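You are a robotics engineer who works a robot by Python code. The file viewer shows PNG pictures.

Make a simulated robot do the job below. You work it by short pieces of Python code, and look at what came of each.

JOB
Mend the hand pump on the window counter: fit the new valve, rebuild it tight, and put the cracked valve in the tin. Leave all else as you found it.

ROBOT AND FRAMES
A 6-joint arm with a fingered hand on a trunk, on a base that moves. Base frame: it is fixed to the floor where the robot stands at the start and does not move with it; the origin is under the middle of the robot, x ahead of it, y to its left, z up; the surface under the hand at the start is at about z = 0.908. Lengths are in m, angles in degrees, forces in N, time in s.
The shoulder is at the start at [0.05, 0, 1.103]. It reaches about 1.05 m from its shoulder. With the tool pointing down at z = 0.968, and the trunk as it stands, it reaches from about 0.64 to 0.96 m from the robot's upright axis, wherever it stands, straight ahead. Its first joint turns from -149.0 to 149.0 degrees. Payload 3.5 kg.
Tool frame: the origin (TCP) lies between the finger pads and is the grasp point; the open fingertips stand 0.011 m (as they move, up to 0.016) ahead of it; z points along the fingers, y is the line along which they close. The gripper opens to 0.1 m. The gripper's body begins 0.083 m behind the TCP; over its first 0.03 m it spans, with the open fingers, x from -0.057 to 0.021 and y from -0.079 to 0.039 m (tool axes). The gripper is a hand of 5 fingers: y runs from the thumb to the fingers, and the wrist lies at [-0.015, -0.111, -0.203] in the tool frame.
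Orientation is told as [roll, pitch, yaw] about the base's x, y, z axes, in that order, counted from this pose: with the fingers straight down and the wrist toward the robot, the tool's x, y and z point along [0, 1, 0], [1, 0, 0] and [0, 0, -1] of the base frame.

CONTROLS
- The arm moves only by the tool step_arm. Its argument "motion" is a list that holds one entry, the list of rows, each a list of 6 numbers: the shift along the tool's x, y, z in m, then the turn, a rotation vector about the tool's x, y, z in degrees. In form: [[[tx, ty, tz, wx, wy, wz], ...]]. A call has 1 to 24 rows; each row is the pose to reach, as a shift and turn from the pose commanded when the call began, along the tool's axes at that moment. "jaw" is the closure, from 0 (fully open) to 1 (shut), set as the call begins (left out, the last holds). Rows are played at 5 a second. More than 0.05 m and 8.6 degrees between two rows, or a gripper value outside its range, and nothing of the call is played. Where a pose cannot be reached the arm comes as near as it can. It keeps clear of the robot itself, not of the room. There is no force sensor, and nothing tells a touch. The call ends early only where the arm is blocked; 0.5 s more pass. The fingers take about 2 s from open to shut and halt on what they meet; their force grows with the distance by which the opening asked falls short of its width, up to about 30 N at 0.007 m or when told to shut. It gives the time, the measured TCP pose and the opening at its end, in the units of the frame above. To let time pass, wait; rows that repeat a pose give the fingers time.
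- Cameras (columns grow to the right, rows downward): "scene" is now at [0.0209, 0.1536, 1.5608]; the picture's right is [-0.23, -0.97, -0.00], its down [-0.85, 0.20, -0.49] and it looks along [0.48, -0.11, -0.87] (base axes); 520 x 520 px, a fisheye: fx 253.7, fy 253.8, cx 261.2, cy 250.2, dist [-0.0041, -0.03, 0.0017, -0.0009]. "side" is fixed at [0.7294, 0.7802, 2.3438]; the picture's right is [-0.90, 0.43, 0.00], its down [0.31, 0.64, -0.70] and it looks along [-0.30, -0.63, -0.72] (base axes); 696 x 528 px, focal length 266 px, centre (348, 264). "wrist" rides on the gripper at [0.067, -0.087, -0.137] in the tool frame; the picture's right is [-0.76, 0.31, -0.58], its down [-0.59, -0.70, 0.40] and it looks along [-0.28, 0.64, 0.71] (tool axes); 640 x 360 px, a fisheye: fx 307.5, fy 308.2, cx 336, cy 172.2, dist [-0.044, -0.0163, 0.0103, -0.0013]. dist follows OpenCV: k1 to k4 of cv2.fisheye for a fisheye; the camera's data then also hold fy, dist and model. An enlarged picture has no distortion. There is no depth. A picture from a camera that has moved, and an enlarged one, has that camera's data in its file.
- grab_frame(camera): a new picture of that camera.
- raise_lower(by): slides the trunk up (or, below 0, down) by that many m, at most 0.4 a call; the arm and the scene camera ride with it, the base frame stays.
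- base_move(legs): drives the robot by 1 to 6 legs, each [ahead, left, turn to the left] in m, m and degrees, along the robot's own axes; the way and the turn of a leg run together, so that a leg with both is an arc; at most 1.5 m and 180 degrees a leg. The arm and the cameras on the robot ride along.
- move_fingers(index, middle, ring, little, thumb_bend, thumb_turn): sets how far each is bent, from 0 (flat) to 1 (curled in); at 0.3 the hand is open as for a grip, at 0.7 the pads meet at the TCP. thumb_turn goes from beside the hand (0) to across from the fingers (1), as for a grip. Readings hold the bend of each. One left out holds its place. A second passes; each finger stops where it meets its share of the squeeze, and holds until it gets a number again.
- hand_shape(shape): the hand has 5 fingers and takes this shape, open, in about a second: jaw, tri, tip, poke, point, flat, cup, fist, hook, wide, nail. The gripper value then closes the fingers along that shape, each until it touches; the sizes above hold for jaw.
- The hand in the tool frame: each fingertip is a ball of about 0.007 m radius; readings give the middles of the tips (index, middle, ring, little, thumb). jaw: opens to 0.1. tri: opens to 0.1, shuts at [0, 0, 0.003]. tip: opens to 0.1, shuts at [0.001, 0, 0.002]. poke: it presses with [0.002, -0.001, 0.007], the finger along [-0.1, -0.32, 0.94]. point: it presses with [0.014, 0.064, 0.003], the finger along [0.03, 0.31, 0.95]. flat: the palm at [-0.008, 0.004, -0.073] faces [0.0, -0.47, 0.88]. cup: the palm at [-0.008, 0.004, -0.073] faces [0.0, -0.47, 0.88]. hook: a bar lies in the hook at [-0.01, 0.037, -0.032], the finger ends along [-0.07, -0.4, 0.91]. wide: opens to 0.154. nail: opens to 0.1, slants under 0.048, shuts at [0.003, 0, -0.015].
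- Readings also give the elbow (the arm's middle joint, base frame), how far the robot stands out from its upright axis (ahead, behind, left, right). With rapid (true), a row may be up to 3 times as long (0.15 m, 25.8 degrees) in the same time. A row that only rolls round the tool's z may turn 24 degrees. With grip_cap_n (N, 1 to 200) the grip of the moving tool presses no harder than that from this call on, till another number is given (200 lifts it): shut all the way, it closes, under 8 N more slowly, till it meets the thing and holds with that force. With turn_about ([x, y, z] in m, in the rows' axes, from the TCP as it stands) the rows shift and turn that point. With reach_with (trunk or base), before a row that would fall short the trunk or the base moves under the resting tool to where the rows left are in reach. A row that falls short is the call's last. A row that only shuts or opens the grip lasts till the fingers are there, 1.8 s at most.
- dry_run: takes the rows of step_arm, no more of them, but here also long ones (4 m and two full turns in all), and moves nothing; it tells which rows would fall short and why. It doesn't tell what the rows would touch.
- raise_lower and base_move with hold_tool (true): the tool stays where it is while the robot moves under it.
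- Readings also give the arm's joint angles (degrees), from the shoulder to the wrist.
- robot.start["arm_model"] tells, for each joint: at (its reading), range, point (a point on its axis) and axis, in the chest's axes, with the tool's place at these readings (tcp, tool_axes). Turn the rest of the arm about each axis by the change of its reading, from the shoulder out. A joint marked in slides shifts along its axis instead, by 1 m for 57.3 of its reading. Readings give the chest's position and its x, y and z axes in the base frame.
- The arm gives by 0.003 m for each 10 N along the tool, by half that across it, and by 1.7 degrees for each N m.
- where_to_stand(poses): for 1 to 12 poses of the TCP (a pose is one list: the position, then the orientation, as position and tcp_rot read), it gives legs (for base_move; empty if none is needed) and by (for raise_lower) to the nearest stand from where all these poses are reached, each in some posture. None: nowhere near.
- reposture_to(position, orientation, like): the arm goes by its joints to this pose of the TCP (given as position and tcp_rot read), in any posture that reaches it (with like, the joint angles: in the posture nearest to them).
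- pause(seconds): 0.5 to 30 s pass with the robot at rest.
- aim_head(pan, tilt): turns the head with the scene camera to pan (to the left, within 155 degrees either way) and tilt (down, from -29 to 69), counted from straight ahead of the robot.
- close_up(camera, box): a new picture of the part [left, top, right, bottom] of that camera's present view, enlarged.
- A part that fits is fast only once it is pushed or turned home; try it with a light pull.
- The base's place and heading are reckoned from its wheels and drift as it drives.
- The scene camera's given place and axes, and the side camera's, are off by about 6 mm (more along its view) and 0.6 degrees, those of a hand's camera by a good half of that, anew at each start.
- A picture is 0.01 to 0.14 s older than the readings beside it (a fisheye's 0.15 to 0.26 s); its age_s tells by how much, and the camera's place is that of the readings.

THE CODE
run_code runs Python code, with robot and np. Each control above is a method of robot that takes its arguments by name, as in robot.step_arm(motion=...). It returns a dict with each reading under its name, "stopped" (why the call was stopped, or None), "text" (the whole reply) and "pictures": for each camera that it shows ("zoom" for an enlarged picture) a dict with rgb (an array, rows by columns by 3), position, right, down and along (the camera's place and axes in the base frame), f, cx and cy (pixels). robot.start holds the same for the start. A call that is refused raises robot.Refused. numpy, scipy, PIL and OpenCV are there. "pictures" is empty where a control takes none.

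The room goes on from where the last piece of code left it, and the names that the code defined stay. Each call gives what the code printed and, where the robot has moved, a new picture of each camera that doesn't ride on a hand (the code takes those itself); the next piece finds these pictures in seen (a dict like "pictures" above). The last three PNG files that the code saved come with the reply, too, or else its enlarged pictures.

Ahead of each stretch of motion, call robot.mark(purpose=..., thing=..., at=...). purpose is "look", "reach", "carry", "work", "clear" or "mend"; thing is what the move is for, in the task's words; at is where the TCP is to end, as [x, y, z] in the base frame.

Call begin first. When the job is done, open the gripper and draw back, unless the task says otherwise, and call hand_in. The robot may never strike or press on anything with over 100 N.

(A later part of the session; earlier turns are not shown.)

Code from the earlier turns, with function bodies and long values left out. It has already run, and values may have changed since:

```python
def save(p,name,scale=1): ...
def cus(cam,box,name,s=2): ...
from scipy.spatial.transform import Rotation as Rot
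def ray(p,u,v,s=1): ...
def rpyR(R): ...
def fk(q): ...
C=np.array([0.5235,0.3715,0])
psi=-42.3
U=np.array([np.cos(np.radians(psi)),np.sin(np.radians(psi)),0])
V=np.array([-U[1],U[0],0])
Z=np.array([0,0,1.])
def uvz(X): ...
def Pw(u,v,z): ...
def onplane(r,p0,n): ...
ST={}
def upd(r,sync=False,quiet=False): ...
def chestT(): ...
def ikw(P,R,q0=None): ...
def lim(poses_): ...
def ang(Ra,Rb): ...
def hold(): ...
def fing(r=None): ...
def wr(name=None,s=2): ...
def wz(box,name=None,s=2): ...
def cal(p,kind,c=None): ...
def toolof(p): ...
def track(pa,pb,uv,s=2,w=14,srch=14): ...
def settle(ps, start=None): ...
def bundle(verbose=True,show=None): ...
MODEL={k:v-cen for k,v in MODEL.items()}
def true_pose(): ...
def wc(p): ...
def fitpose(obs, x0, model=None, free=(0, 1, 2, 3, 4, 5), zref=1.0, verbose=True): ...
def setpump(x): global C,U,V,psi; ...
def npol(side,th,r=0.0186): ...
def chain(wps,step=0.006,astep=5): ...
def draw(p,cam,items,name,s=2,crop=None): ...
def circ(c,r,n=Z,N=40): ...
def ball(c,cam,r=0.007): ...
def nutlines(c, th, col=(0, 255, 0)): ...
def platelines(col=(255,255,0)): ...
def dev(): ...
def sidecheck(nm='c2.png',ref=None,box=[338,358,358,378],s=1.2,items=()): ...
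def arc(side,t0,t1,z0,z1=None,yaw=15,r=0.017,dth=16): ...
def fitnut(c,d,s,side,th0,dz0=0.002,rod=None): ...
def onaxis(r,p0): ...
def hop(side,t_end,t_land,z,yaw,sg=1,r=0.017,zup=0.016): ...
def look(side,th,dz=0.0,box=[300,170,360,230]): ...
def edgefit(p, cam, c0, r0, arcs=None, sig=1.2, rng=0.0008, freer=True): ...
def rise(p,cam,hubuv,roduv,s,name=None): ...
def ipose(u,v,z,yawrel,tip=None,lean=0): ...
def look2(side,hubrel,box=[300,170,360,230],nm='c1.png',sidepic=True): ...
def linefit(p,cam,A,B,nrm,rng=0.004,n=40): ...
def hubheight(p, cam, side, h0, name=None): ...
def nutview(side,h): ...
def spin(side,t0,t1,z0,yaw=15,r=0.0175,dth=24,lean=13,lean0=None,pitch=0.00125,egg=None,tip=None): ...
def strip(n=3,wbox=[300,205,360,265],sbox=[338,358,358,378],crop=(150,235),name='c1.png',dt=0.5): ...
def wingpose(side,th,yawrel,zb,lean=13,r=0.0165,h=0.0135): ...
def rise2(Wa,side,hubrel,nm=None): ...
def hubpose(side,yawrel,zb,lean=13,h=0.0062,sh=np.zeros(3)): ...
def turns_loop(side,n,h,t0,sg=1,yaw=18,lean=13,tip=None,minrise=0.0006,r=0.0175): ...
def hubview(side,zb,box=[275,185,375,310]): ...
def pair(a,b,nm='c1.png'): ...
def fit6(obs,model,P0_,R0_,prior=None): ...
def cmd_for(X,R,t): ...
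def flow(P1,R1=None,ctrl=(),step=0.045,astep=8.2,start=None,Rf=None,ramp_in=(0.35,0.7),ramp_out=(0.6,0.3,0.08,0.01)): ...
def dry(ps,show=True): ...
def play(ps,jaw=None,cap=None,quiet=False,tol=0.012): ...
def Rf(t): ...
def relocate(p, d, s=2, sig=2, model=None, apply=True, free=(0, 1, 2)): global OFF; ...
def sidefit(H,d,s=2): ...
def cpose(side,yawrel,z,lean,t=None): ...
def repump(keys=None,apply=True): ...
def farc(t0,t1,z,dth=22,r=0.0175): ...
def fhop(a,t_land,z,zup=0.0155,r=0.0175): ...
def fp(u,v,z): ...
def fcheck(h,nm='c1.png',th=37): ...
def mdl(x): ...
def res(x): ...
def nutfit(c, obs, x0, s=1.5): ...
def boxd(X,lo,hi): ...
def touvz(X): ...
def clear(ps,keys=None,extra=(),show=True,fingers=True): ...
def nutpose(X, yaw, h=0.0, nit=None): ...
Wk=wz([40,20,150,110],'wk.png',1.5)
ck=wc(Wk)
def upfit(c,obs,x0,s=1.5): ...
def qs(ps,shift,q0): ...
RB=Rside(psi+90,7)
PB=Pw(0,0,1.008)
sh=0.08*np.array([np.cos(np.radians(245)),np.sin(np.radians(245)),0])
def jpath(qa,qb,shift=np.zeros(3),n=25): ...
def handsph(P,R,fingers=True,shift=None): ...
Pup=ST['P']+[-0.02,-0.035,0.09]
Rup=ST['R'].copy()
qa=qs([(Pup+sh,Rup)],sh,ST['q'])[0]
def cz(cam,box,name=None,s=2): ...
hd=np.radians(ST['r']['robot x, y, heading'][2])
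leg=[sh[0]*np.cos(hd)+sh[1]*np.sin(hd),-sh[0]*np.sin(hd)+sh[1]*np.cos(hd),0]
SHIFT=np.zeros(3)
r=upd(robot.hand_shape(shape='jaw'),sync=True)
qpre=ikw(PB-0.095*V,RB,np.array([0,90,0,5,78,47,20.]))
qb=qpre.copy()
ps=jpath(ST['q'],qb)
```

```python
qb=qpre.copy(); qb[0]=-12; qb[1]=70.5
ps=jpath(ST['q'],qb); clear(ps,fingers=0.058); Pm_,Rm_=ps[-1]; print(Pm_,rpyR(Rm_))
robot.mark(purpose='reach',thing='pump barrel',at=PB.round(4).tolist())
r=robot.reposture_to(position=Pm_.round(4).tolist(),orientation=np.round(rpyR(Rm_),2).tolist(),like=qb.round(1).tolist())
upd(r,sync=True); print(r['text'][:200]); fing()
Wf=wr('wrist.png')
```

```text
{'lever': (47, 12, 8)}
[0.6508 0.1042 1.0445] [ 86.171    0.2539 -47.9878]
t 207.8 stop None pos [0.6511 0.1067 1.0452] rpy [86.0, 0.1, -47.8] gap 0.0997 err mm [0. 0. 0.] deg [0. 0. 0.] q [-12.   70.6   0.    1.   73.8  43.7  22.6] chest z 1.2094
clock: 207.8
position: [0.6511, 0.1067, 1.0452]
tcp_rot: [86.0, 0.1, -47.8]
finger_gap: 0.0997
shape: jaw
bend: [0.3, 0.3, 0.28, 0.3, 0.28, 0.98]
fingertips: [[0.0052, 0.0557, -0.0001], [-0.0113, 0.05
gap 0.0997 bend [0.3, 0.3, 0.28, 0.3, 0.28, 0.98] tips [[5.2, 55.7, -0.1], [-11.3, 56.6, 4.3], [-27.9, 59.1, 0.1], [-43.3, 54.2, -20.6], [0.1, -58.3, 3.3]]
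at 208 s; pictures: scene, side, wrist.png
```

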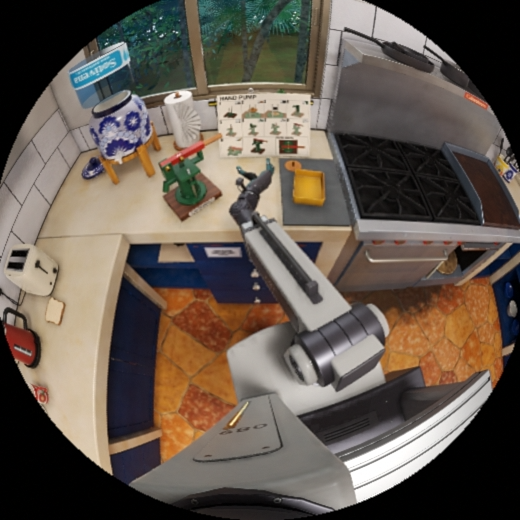

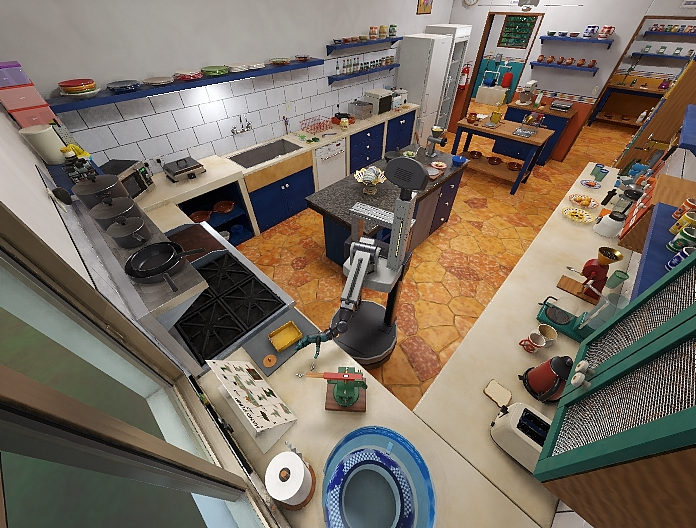

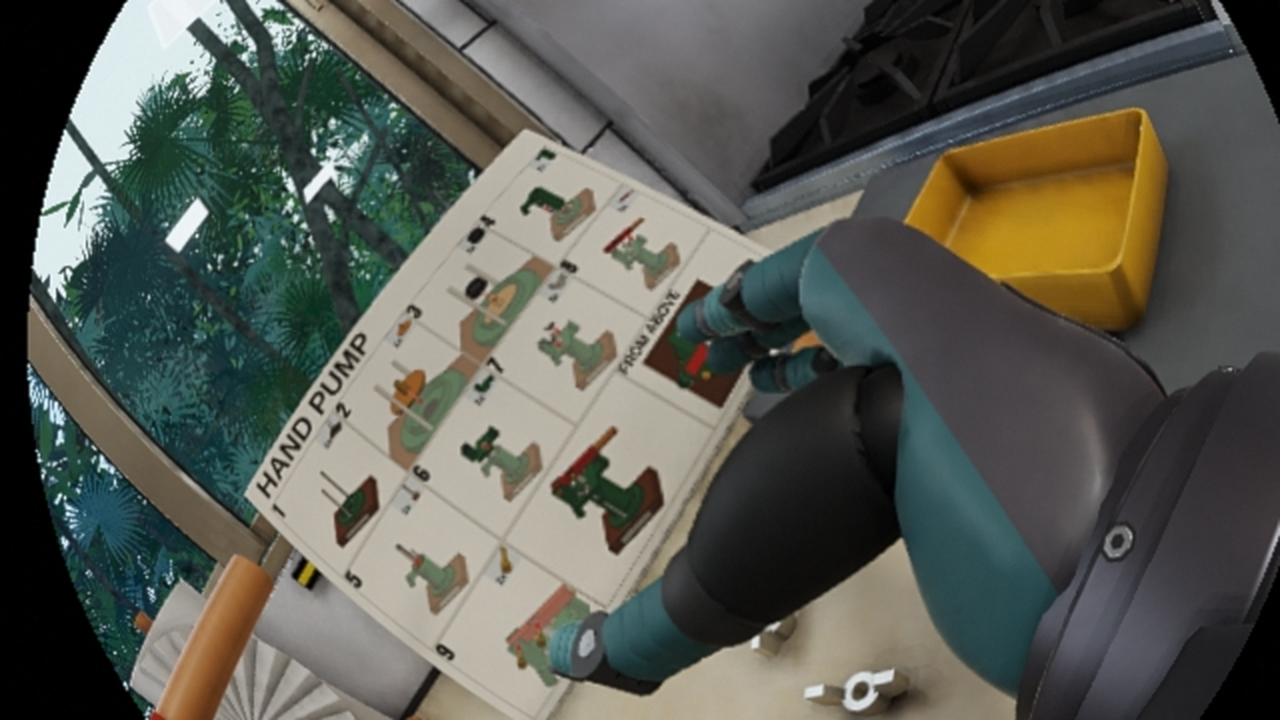

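```python
def jflow(qlist,step=0.04,astep=7.5,ramp_in=(0.35,0.7),ramp_out=(0.6,0.3,0.08,0.01),P1=None,R1=None):
    # Bezier in joint space, corrected so that it starts at the commanded pose and ends at (P1,R1)
    c,A=chestT(); cp=np.array(qlist,float)
    def raw(t):
        k=cp.copy()
        while len(k)>1: k=k[:-1]*(1-t)+k[1:]*t
        p,R=fk(k[0]); return c+A@p,A@R
    a,b=raw(0),raw(1); d0=ST['P']-a[0]; w0=Rot.from_matrix(ST['R']@a[1].T).as_rotvec()
    d1=np.zeros(3) if P1 is None else P1-b[0]; w1=np.zeros(3) if R1 is None else Rot.from_matrix(R1@b[1].T).as_rotvec()
    def pose(t):
        p,R=raw(t); return p+d0*(1-t)+d1*t,Rot.from_rotvec(w0*(1-t)+w1*t).as_matrix()@R
    ts=np.linspace(0,1,121); D=[pose(t) for t in ts]
    s=np.r_[0,np.cumsum([max(np.linalg.norm(a[0]-b[0])/step,ang(a[1],b[1])/astep,1e-6) for a,b in zip(D,D[1:])])]
    n=max(0,int(np.ceil(s[-1]-sum(ramp_in)-sum(ramp_out))))
    w=np.cumsum(list(ramp_in)+[1]*n+list(ramp_out)); w=w/w[-1]*s[-1]
    return [pose(t) for t in np.interp(w,s,ts)]
OFF=np.array([0.,0.002,-0.001])
Pp,Rp=cmd_for(PB-0.07*V,RB,np.zeros(3))
q1=ikw(Pp,Rp); qc=ikw(Pp-0.035*V,Rp); print(q1,qc)
ps=jflow([ST['q'],qc,qc,q1],P1=Pp,R1=Rp,step=0.035); print(len(ps),lim(ps)); clear(ps,fingers=0.058); dry(ps)
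play(ps); fing()
Wf=wr('wrist.png')
Sd=cz('side',[310,335,390,415],'sidez.png',1.5)
```

```text
[-31.0289  68.3755   0.       2.2001  74.483   43.2385  21.6336] [-31.3664  66.8609   0.       0.3509  73.175   43.96    23.617 ]
11 ([], array([-31.1,  67.4,   0. ,   0.7,  73.4,  43.2,  21.6]), array([-13.1,  70.4,   0. ,   2.2,  74.5,  43.9,  23.2]))
{'plate': (49, 10, 8), 'rodn': (33, 5, 20), 'barrel': (31, 10, 20), 'board': (33, 10, 17), 'spout': (47, 10, 20), 'counter': (54, 7, 6)}
every row is in reach
t 210.0 stop None pos [0.496  0.2718 1.0094] rpy [83.2, 0.3, -28.6] gap 0.0997 err mm [-0.2 -2.5  0.4] deg [ 0.32  0.17 -0.05] q [-31.   68.4   0.    2.2  74.4  43.2  22. ] chest z 1.2096
gap 0.0997 bend [0.3, 0.3, 0.28, 0.3, 0.28, 0.98] tips [[5.2, 55.7, -0.1], [-11.3, 56.6, 4.3], [-27.9, 59.1, 0.1], [-43.3, 54.2, -20.6], [0.1, -58.3, 3.3]]
at 210 s; pictures: scene, side, wrist.png, sidez.png
```

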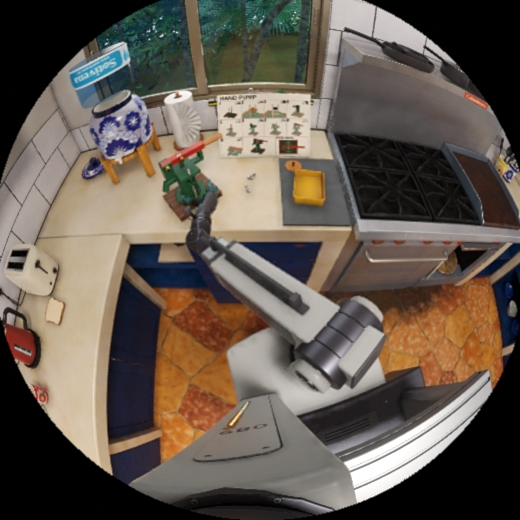

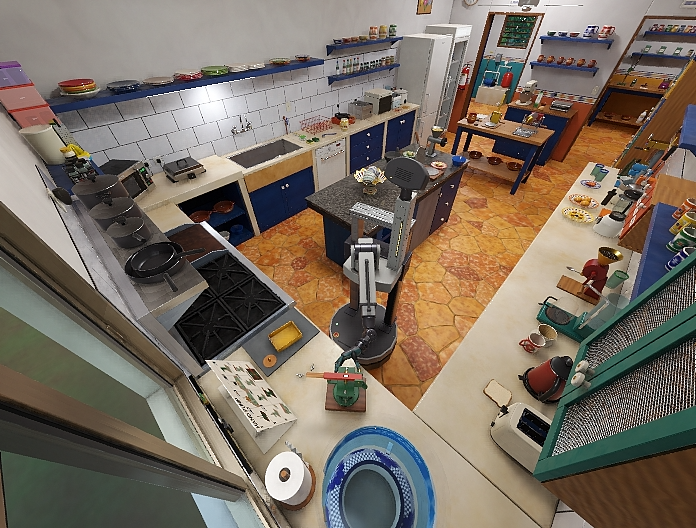

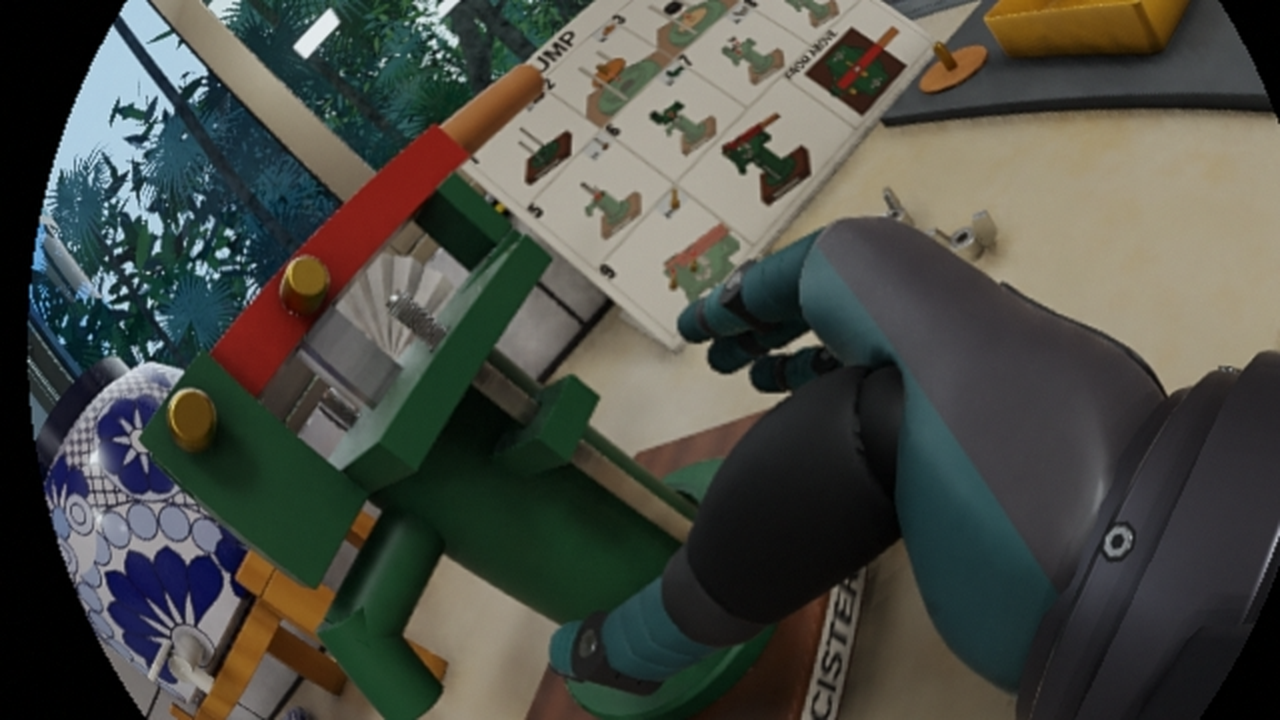

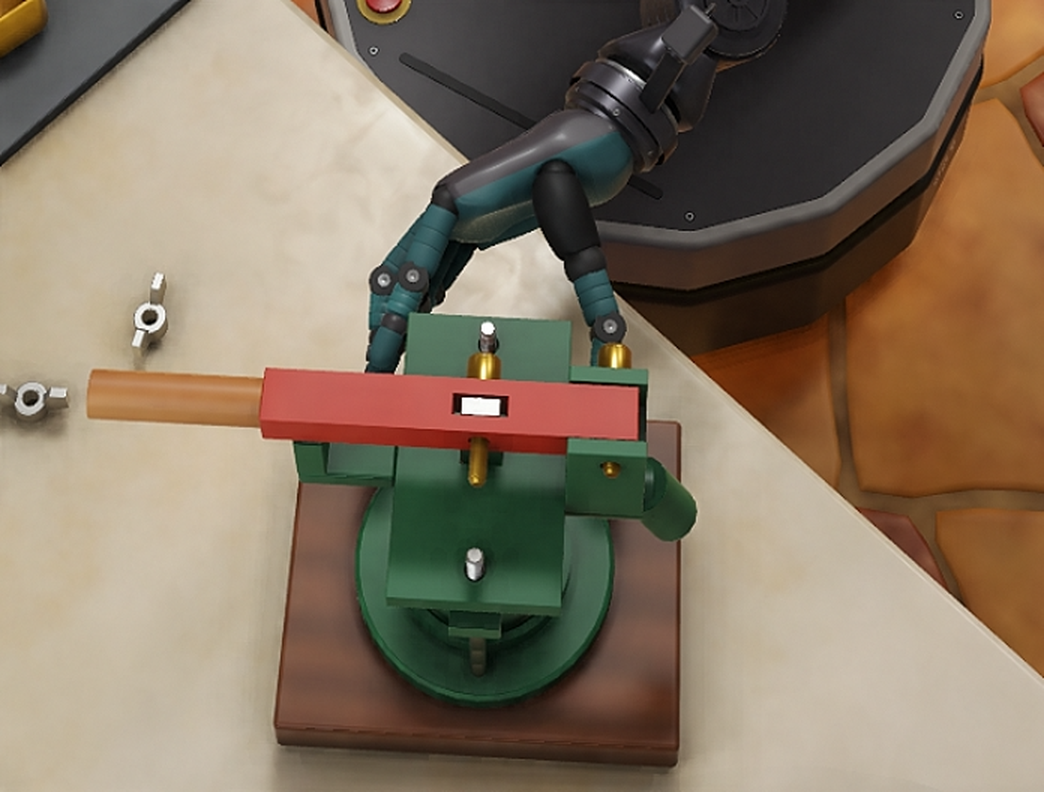

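```python
A1=wz([150,100,320,270]); A1['T']=true_pose(); ca=wc(A1)
def boxl(lo,hi,col=(255,255,0)):
    o=[]
    for z in (lo[2],hi[2]): o.append((np.array([Pw(lo[0],lo[1],z),Pw(hi[0],lo[1],z),Pw(hi[0],hi[1],z),Pw(lo[0],hi[1],z),Pw(lo[0],lo[1],z)]),col))
    for u in (lo[0],hi[0]):
        for v in (lo[1],hi[1]): o.append((np.array([Pw(u,v,lo[2]),Pw(u,v,hi[2])]),col))
    return o
GAM=0.7
draw(A1,ca,[([Pw(*MODEL[k])],(255,0,0)) for k in ('pl_hn','pl_pn','rodn','rodf','pl_pf')],'a1.png',2)
A2=wz([140,200,340,360]); A2['T']=true_pose(); ca2=wc(A2)
draw(A2,ca2,[],'a2.png',2)
```

```text
at 210 s; pictures: a1.png, a2.png
```

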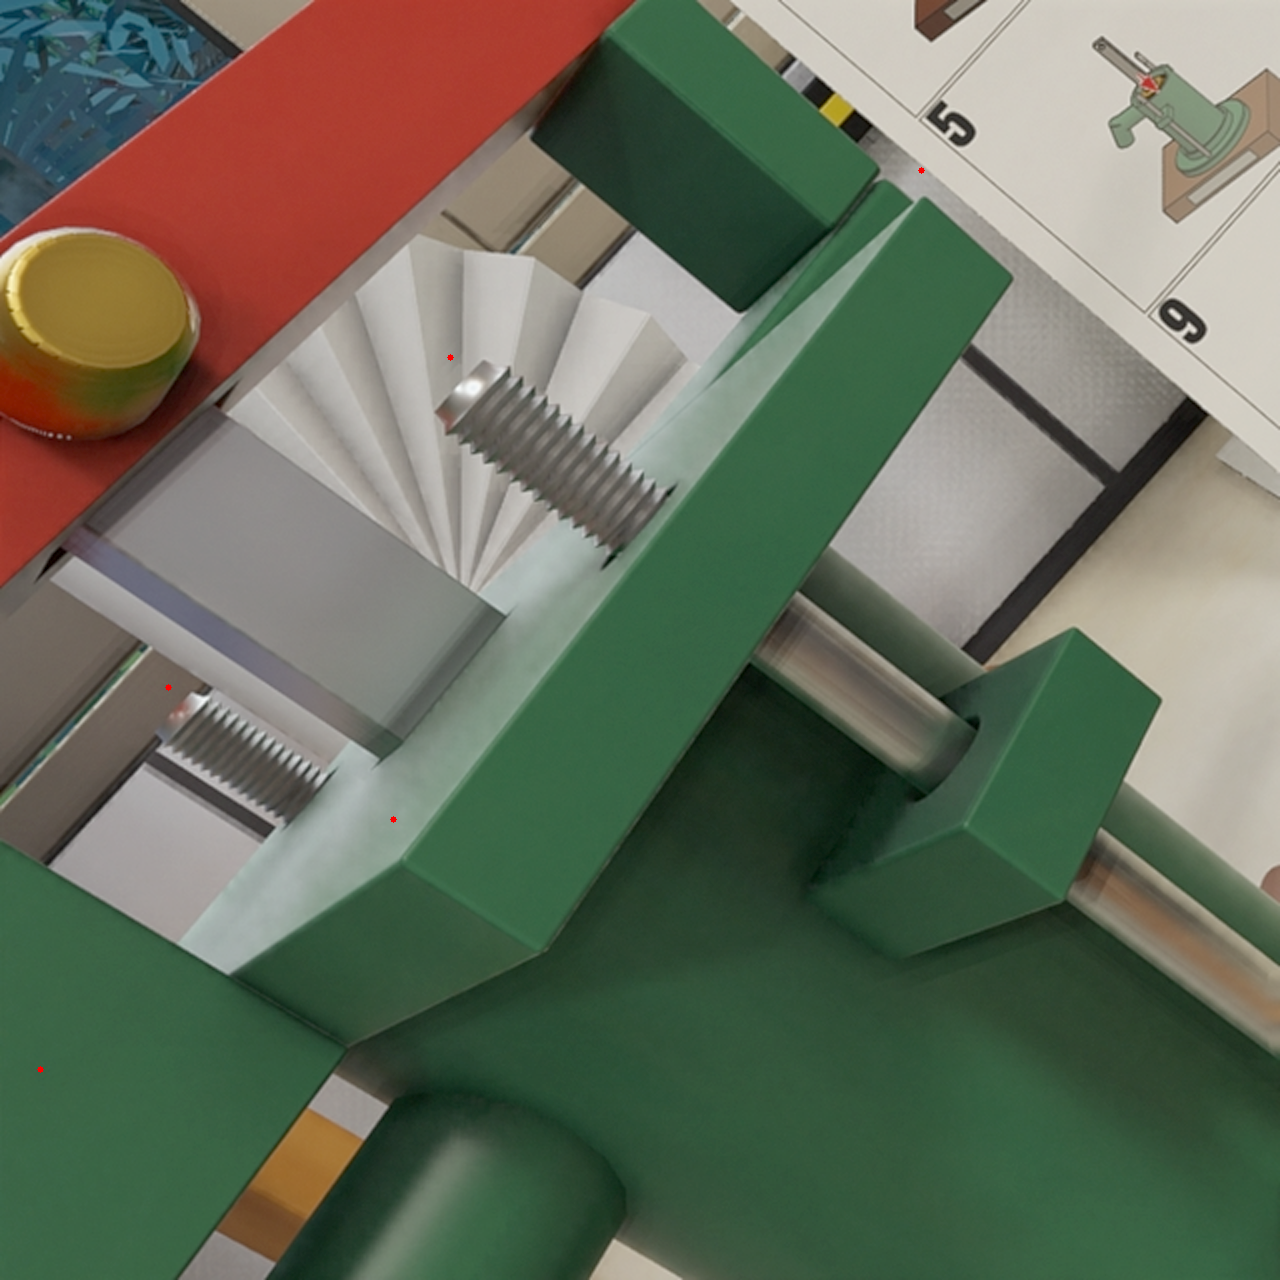

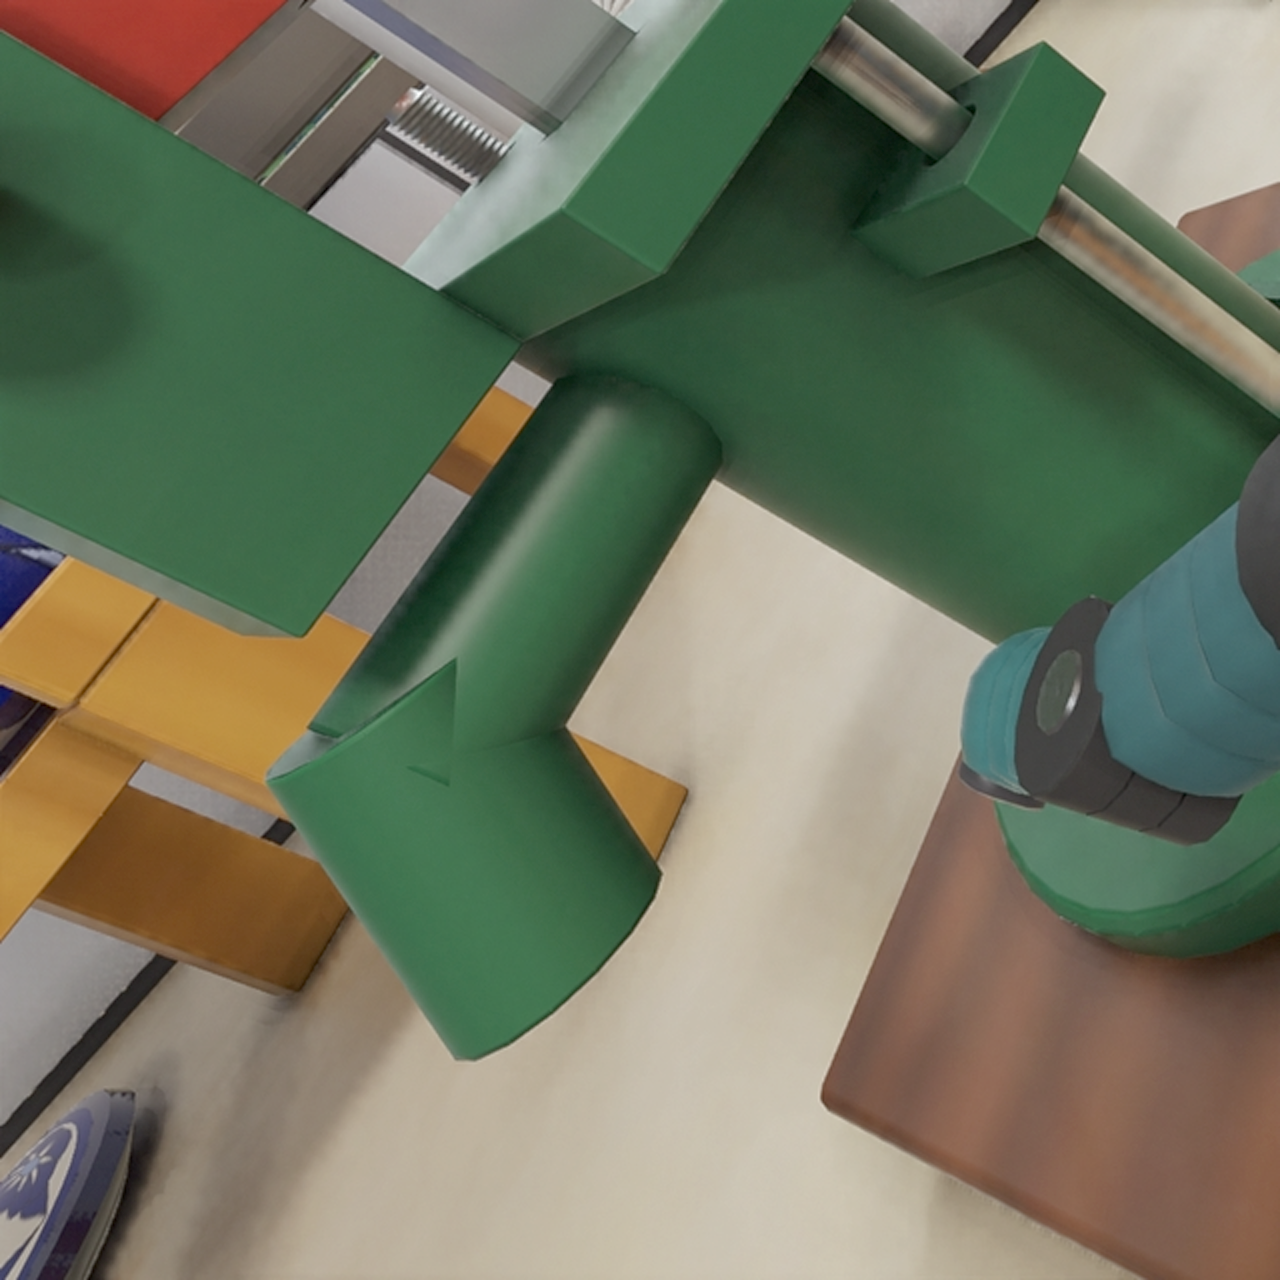

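```python
d1={'pl_hn':(922,196),'pl_pn':(403,862),'rodn':(461,386),'rodf':(176,713)}
d2={'base_pn':(824,1099),'base_hf':(1182,215)}
x=fitpose([(ca,d1,2,2),(ca2,d2,2,4)],[C[0],C[1],0,0,0,psi],free=(0,1,2,5))
x=fitpose([(ca,d1,2,2),(ca2,d2,2,4)],[C[0],C[1],0,0,0,psi],free=(0,1,2))
shf=np.array([x[0]-C[0],x[1]-C[1],x[2]]); print('shift uvz',(shf@np.array([U,V,Z]).T*1000).round(1))
OFF=OFF-shf; A1['T']=A2['T']=true_pose(); ca,ca2=wc(A1),wc(A2); print('OFF',OFF)
pv=lambda c,uv,v:(uvz(onplane(ray(c,*uv,2),Pw(0,v,0),V))*1000).round(1)
print('plate bottom',pv(ca,(1014,277),-0.0656),pv(ca,(541,952),-0.0656))
for v in (-0.062,-0.064,-0.066): print('lug',v,[pv(ca,q,v).tolist() for q in ((1074,627),(1162,700),(1063,901),(965,824))])
print('nozzle',[pv(ca2,q,0).tolist() for q in ((662,872),(467,1058),(268,778),(567,728),(722,455))])
# barrel radius from its outline
for cam,q in ((ca2,(850,558)),(ca2,(960,620)),(ca,(900,604)),(ca,(1220,860))):
    o,d=ray(cam,*q,2); n=np.cross(d,Z); n/=np.linalg.norm(n); print('r',round((o-C)@n*1000,1),end=' ')
print('TCP uvz',uvz(true_pose()[0]))
```

```text
pose [  0.5316   0.3409  -0.0021   0.       0.     -28.5579] rms 52.55 max 162.1
pose [  0.5316   0.341   -0.0021   0.       0.     -28.5496] rms 52.55 max 162.1
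shift uvz [ 0.2  3.7 -2.1]
OFF [-0.0019 -0.0011  0.0011]
plate bottom [  40.5  -65.6 1068. ] [ -40.   -65.6 1067.5]
lug -0.062 [[14.9, -62.0, 1042.7], [15.0, -62.0, 1030.7], [-9.4, -62.0, 1030.5], [-9.2, -62.0, 1042.5]]
lug -0.064 [[13.5, -64.0, 1043.4], [13.6, -64.0, 1031.6], [-10.5, -64.0, 1031.4], [-10.3, -64.0, 1043.3]]
lug -0.066 [[12.1, -66.0, 1044.2], [12.2, -66.0, 1032.5], [-11.5, -66.0, 1032.3], [-11.4, -66.0, 1044.0]]
nozzle [[-81.6, 0.0, 1009.6], [-104.5, -0.0, 1020.4], [-88.6, 0.0, 1058.0], [-72.3, 0.0, 1030.7], [-35.1, 0.0, 1032.1]]
r -37.0 r -36.6 r 36.9 r 37.1 TCP uvz [-0.0002 -0.0737  1.0101]
at 210 s; pictures: none, as the robot has not moved
```

```python
d2={'base_pf':(824,1099),'base_hf':(1182,215)}
x=fitpose([(ca,d1,2,2),(ca2,d2,2,4)],[C[0],C[1],0,0,0,psi],free=(0,1,2,5))
x=fitpose([(ca,d1,2,2),(ca2,d2,2,4)],[C[0],C[1],0,0,0,psi])
# ring and flange from the earlier low view
xk=fitpose([(ck,{'base_hn':(497,835),'base_hf':(860,604)},1.5,2)],[C[0],C[1],0,0,0,psi],free=(0,1,2))
ck2=dict(ck); ck2['position']=ck['position']-np.array([xk[0]-C[0],xk[1]-C[1],xk[2]])
def tang(cam,q,s):
    o,d=ray(cam,*q,s); n=np.cross(d,Z); n/=np.linalg.norm(n); t=((C-o)[:2]@d[:2])/(d[:2]@d[:2]); return round(abs((o-C)@n)*1000,1),round((o+t*d)[2],4)
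for nm,q in (('barrel',(460,130)),('ring top',(523,280)),('ring bot',(524,360)),('flange top',(652,450)),('flange bot',(649,505)),('ring in',(493,240))): print(nm,tang(ck2,q,1.5))
draw(Wk,ck2,[(circ(Pw(0,0,0.9535),0.045),(255,255,0)),(circ(Pw(0,0,0.9535),0.0395),(255,255,0)),(circ(Pw(0,0,0.94),0.045),(255,0,0)),(circ(Pw(0,0,0.94),0.068),(255,0,0)),(circ(Pw(0,0,0.9302),0.068),(0,0,255))],'wk.png',1.5)
```

```text
pose [  0.5261   0.3355  -0.0002   0.       0.     -28.664 ] rms 1.65 max 4.4
pose [  0.5265   0.3355  -0.0003  -0.3111  -0.1079 -28.5546] rms 1.28 max 2.2
pose [  0.5294   0.3415  -0.0011   0.       0.     -28.5496] rms 0.25 max 0.4
barrel (np.float64(37.7), np.float64(0.9683))
ring top (np.float64(45.0), np.float64(0.9545))
ring bot (np.float64(44.6), np.float64(0.9405))
flange top (np.float64(66.8), np.float64(0.9438))
flange bot (np.float64(67.3), np.float64(0.931))
ring in (np.float64(41.0), np.float64(0.9568))
at 210 s; pictures: wk.png
```

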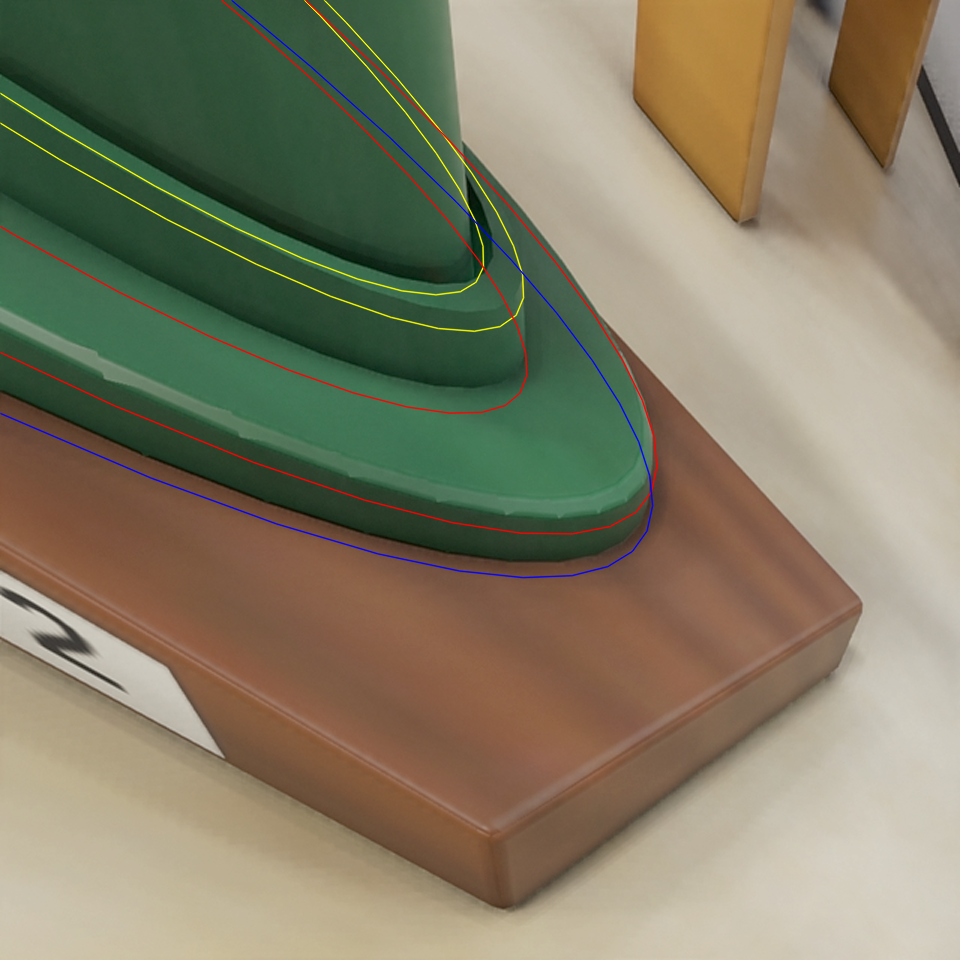

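```python
x=fitpose([(ca,d1,2,2),(ca2,d2,2,4)],[C[0],C[1],0,0,0,psi],free=(0,1,2))
shf=np.array([x[0]-C[0],x[1]-C[1],x[2]]); print('shift uvz',(shf@np.array([U,V,Z]).T*1000).round(1))
OFF=OFF-shf; A1['T']=A2['T']=true_pose(); ca,ca2=wc(A1),wc(A2); print('OFF',OFF)
print('plate bottom',pv(ca,(1014,277),-0.0656),pv(ca,(541,952),-0.0656))
for v in (-0.064,-0.066): print('lug',v,[pv(ca,q,v).tolist() for q in ((1074,627),(1162,700),(1063,901),(965,824))])
for cam,q in ((ca2,(850,558)),(ca2,(960,620)),(ca,(900,604)),(ca,(1220,860))):
    o,d=ray(cam,*q,2); n=np.cross(d,Z); n/=np.linalg.norm(n); print('r',round((o-C)@n*1000,1),end=' ')
print('TCP uvz',uvz(true_pose()[0]))
# side camera check of the hand against the pump
cs=cal(Sd,'side'); P,R=true_pose()
draw(Sd,cs,platelines()+[(ball(P+R@np.array(t),cs),(255,0,255)) for t in ST['r']['fingertips']]+[([P+R@np.array([-0.008,0.004,-0.073])],(255,0,0))],'sidez.png',2)
```

```text
pose [  0.5262   0.3357  -0.0002   0.       0.     -28.5496] rms 1.57 max 3.8
shift uvz [-2.  -3.5 -0.2]
OFF [0.0015 0.001  0.0012]
plate bottom [  39.3  -65.6 1068.8] [ -39.2  -65.6 1068.4]
lug -0.064 [[13.0, -64.0, 1044.9], [13.1, -64.0, 1033.3], [-10.3, -64.0, 1033.1], [-10.2, -64.0, 1044.7]]
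lug -0.066 [[11.6, -66.0, 1045.6], [11.7, -66.0, 1034.2], [-11.4, -66.0, 1034.0], [-11.2, -66.0, 1045.4]]
r -35.9 r -35.4 r 36.7 r 36.9 TCP uvz [ 0.0018 -0.0701  1.0102]
at 210 s; pictures: sidez.png
```

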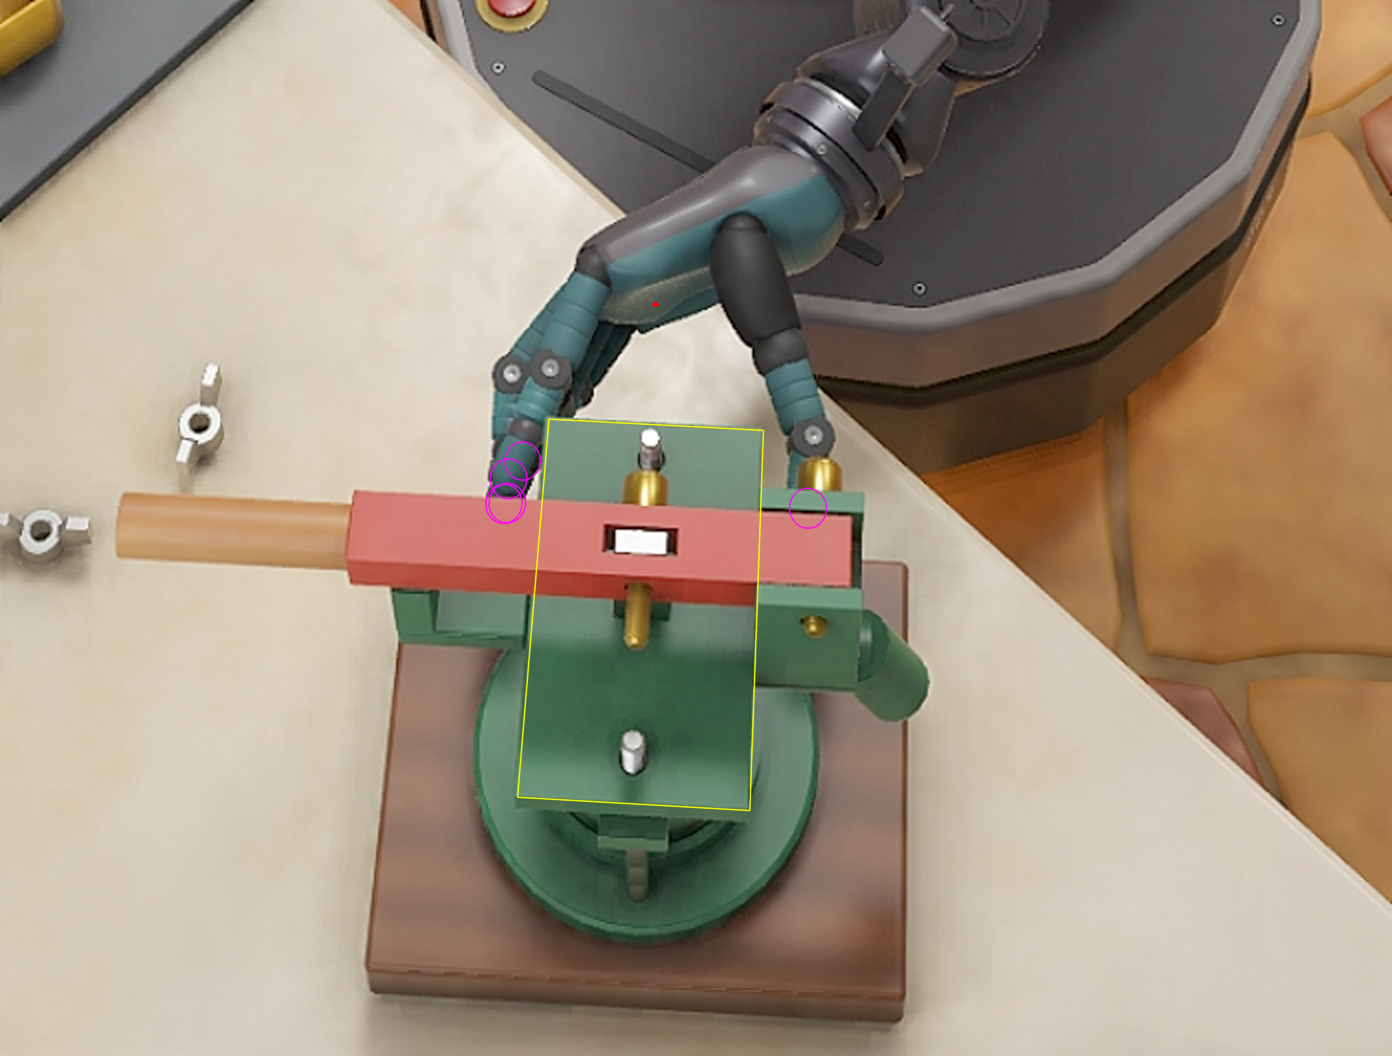

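```python
PB=Pw(0,-0.002,1.011)
Pp,Rp=cmd_for(PB,RB,np.zeros(3))
robot.mark(purpose='reach',thing='pump barrel',at=Pp.round(4).tolist())
play(flow(Pp,Rp,step=0.016)); fing()
Wf=wr('wrist.png')
A1=wz([60,80,330,350]); A1['T']=true_pose(); ca=wc(A1)
LUG=([-0.0117,-0.0655,1.034],[0.0117,-0.035,1.0455])
draw(A1,ca,boxl(*LUG)+boxl([-0.0395,-0.0655,1.0685],[0.0395,0.0655,1.0798]),'a1.png',2)
Sd=cz('side',[310,345,390,415],'sidez.png',1.5)
```

```text
t 211.9 stop None pos [0.5265 0.3341 1.0098] rpy [83.2, 0.2, -28.7] gap 0.0997 err mm [-0.7 -1.   0. ] deg [ 0.27  0.08 -0.15] q [-30.6  70.8   0.    5.8  76.8  42.3  18.6] chest z 1.2096
gap 0.0997 bend [0.3, 0.3, 0.28, 0.3, 0.28, 0.98] tips [[5.2, 55.7, -0.1], [-11.3, 56.6, 4.3], [-27.9, 59.1, 0.1], [-43.3, 54.2, -20.6], [0.1, -58.3, 3.3]]
at 212 s; pictures: scene, side, wrist.png, a1.png, sidez.png
```

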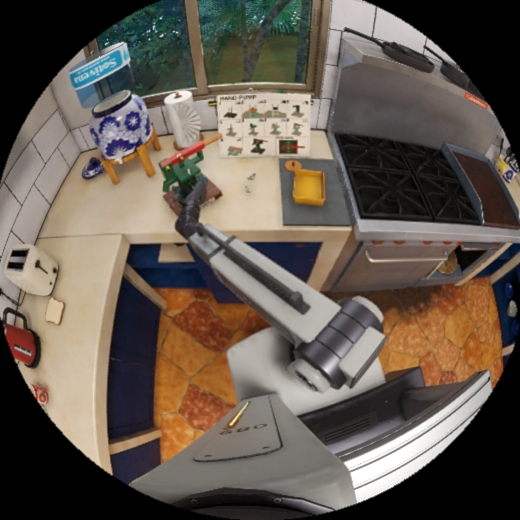

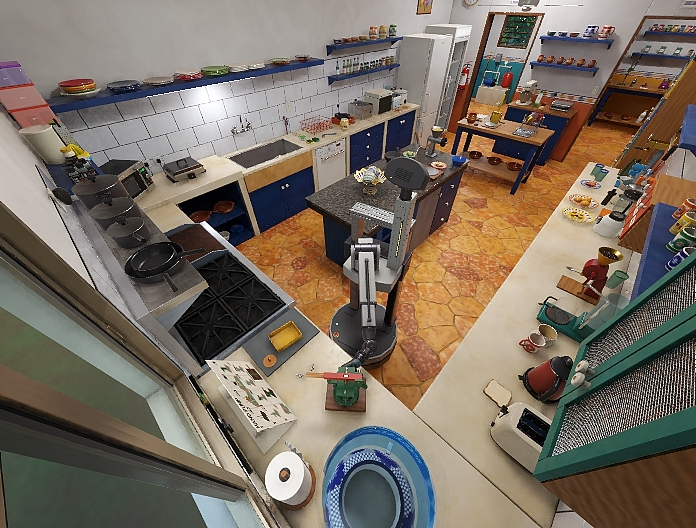

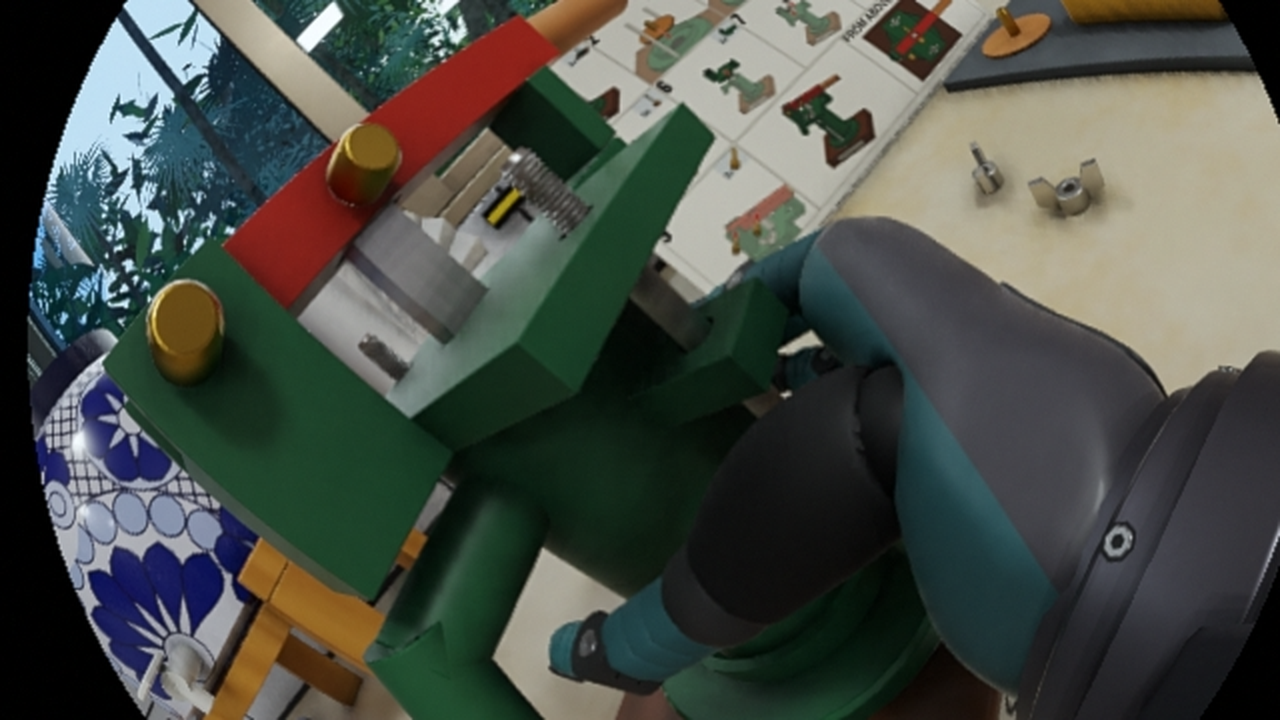

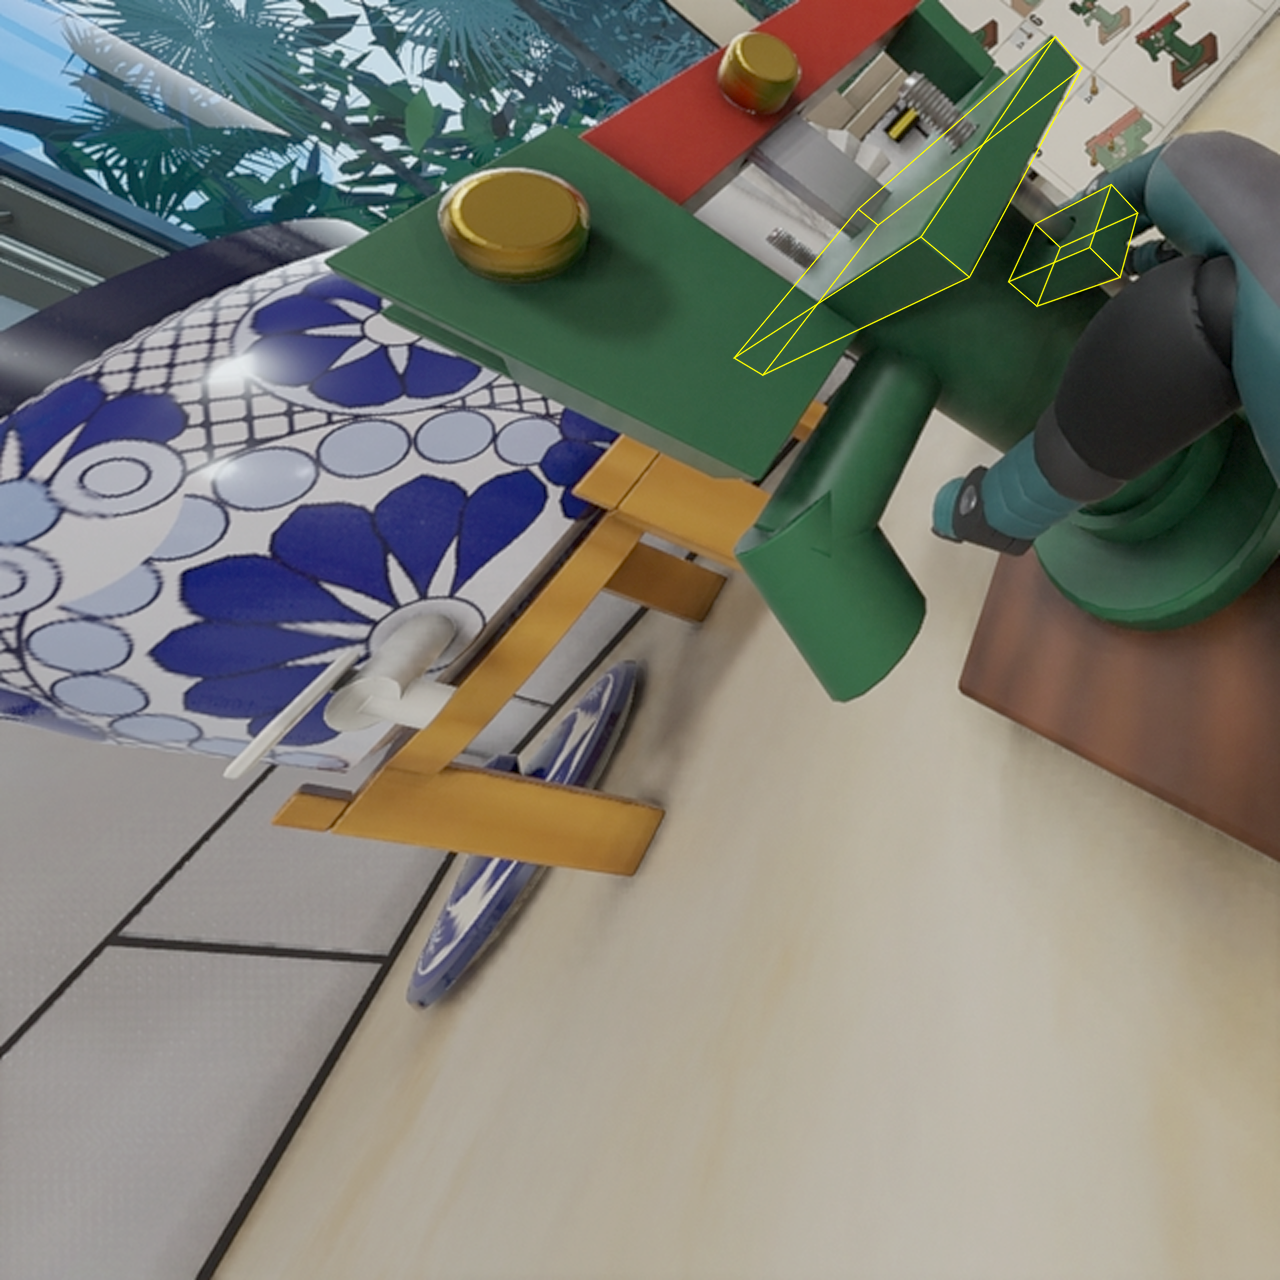

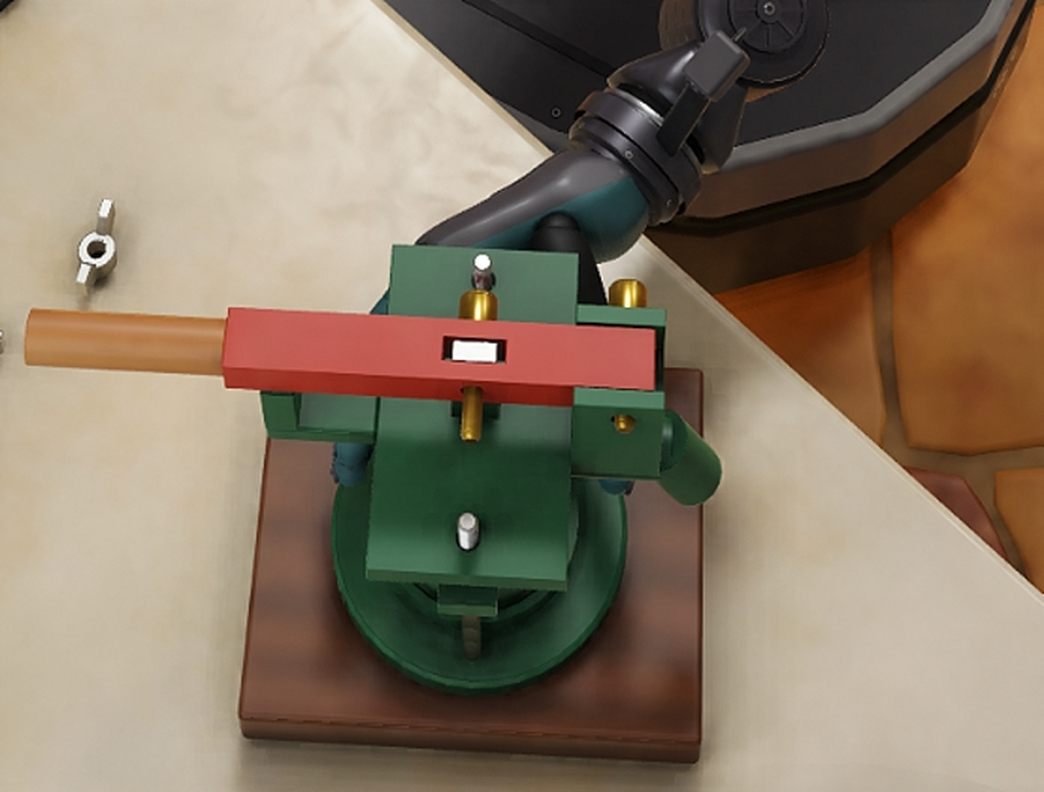

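```python
BOXA=[225,35,425,235]
B0=wz(BOXA); B0['T']=true_pose()
PB0=(ST['P'].copy(),ST['R'].copy(),OFF.copy()); e0=ST['Pm']-ST['P']
robot.mark(purpose='reach',thing='pump barrel',at=ST['P'].round(4).tolist())
play(hold(),jaw=1.0,cap=200); fing()
B1=wz(BOXA); B1['T']=true_pose()
LUGP={'lug_ht':(0.0117,-0.0655,1.0455),'lug_hb':(0.0117,-0.0655,1.034),'lug_pb':(-0.0117,-0.0655,1.034),'lug_pt':(-0.0117,-0.0655,1.0455),'plb_hn':(0.0395,-0.0656,1.0685),'plb_pn':(-0.0393,-0.0656,1.0685)}
MODEL.update({k:np.array(v) for k,v in LUGP.items()})
def asm(): return boxl(*LUG)+boxl([-0.0395,-0.0655,1.0685],[0.0395,0.0655,1.0798])
draw(B0,wc(B0),[],'b0.png',2); draw(B1,wc(B1),[],'b1.png',2)
```

```text
t 214.0 stop None pos [0.5266 0.3336 1.01  ] rpy [83.2, 0.2, -28.4] gap 0.0658 err mm [-0.6 -1.5  0.2] deg [0.27 0.08 0.15] q [-30.5  70.8   0.    5.8  76.5  42.1  18.8] chest z 1.2096
gap 0.0658 bend [0.42, 0.42, 0.43, 0.45, 0.44, 0.99] tips [[4.9, 42.0, 3.0], [-10.6, 42.0, 4.7], [-28.4, 41.1, 0.1], [-43.7, 38.9, -13.7], [-0.7, -41.1, 2.6]]
at 214 s; pictures: scene, side, b0.png, b1.png
```

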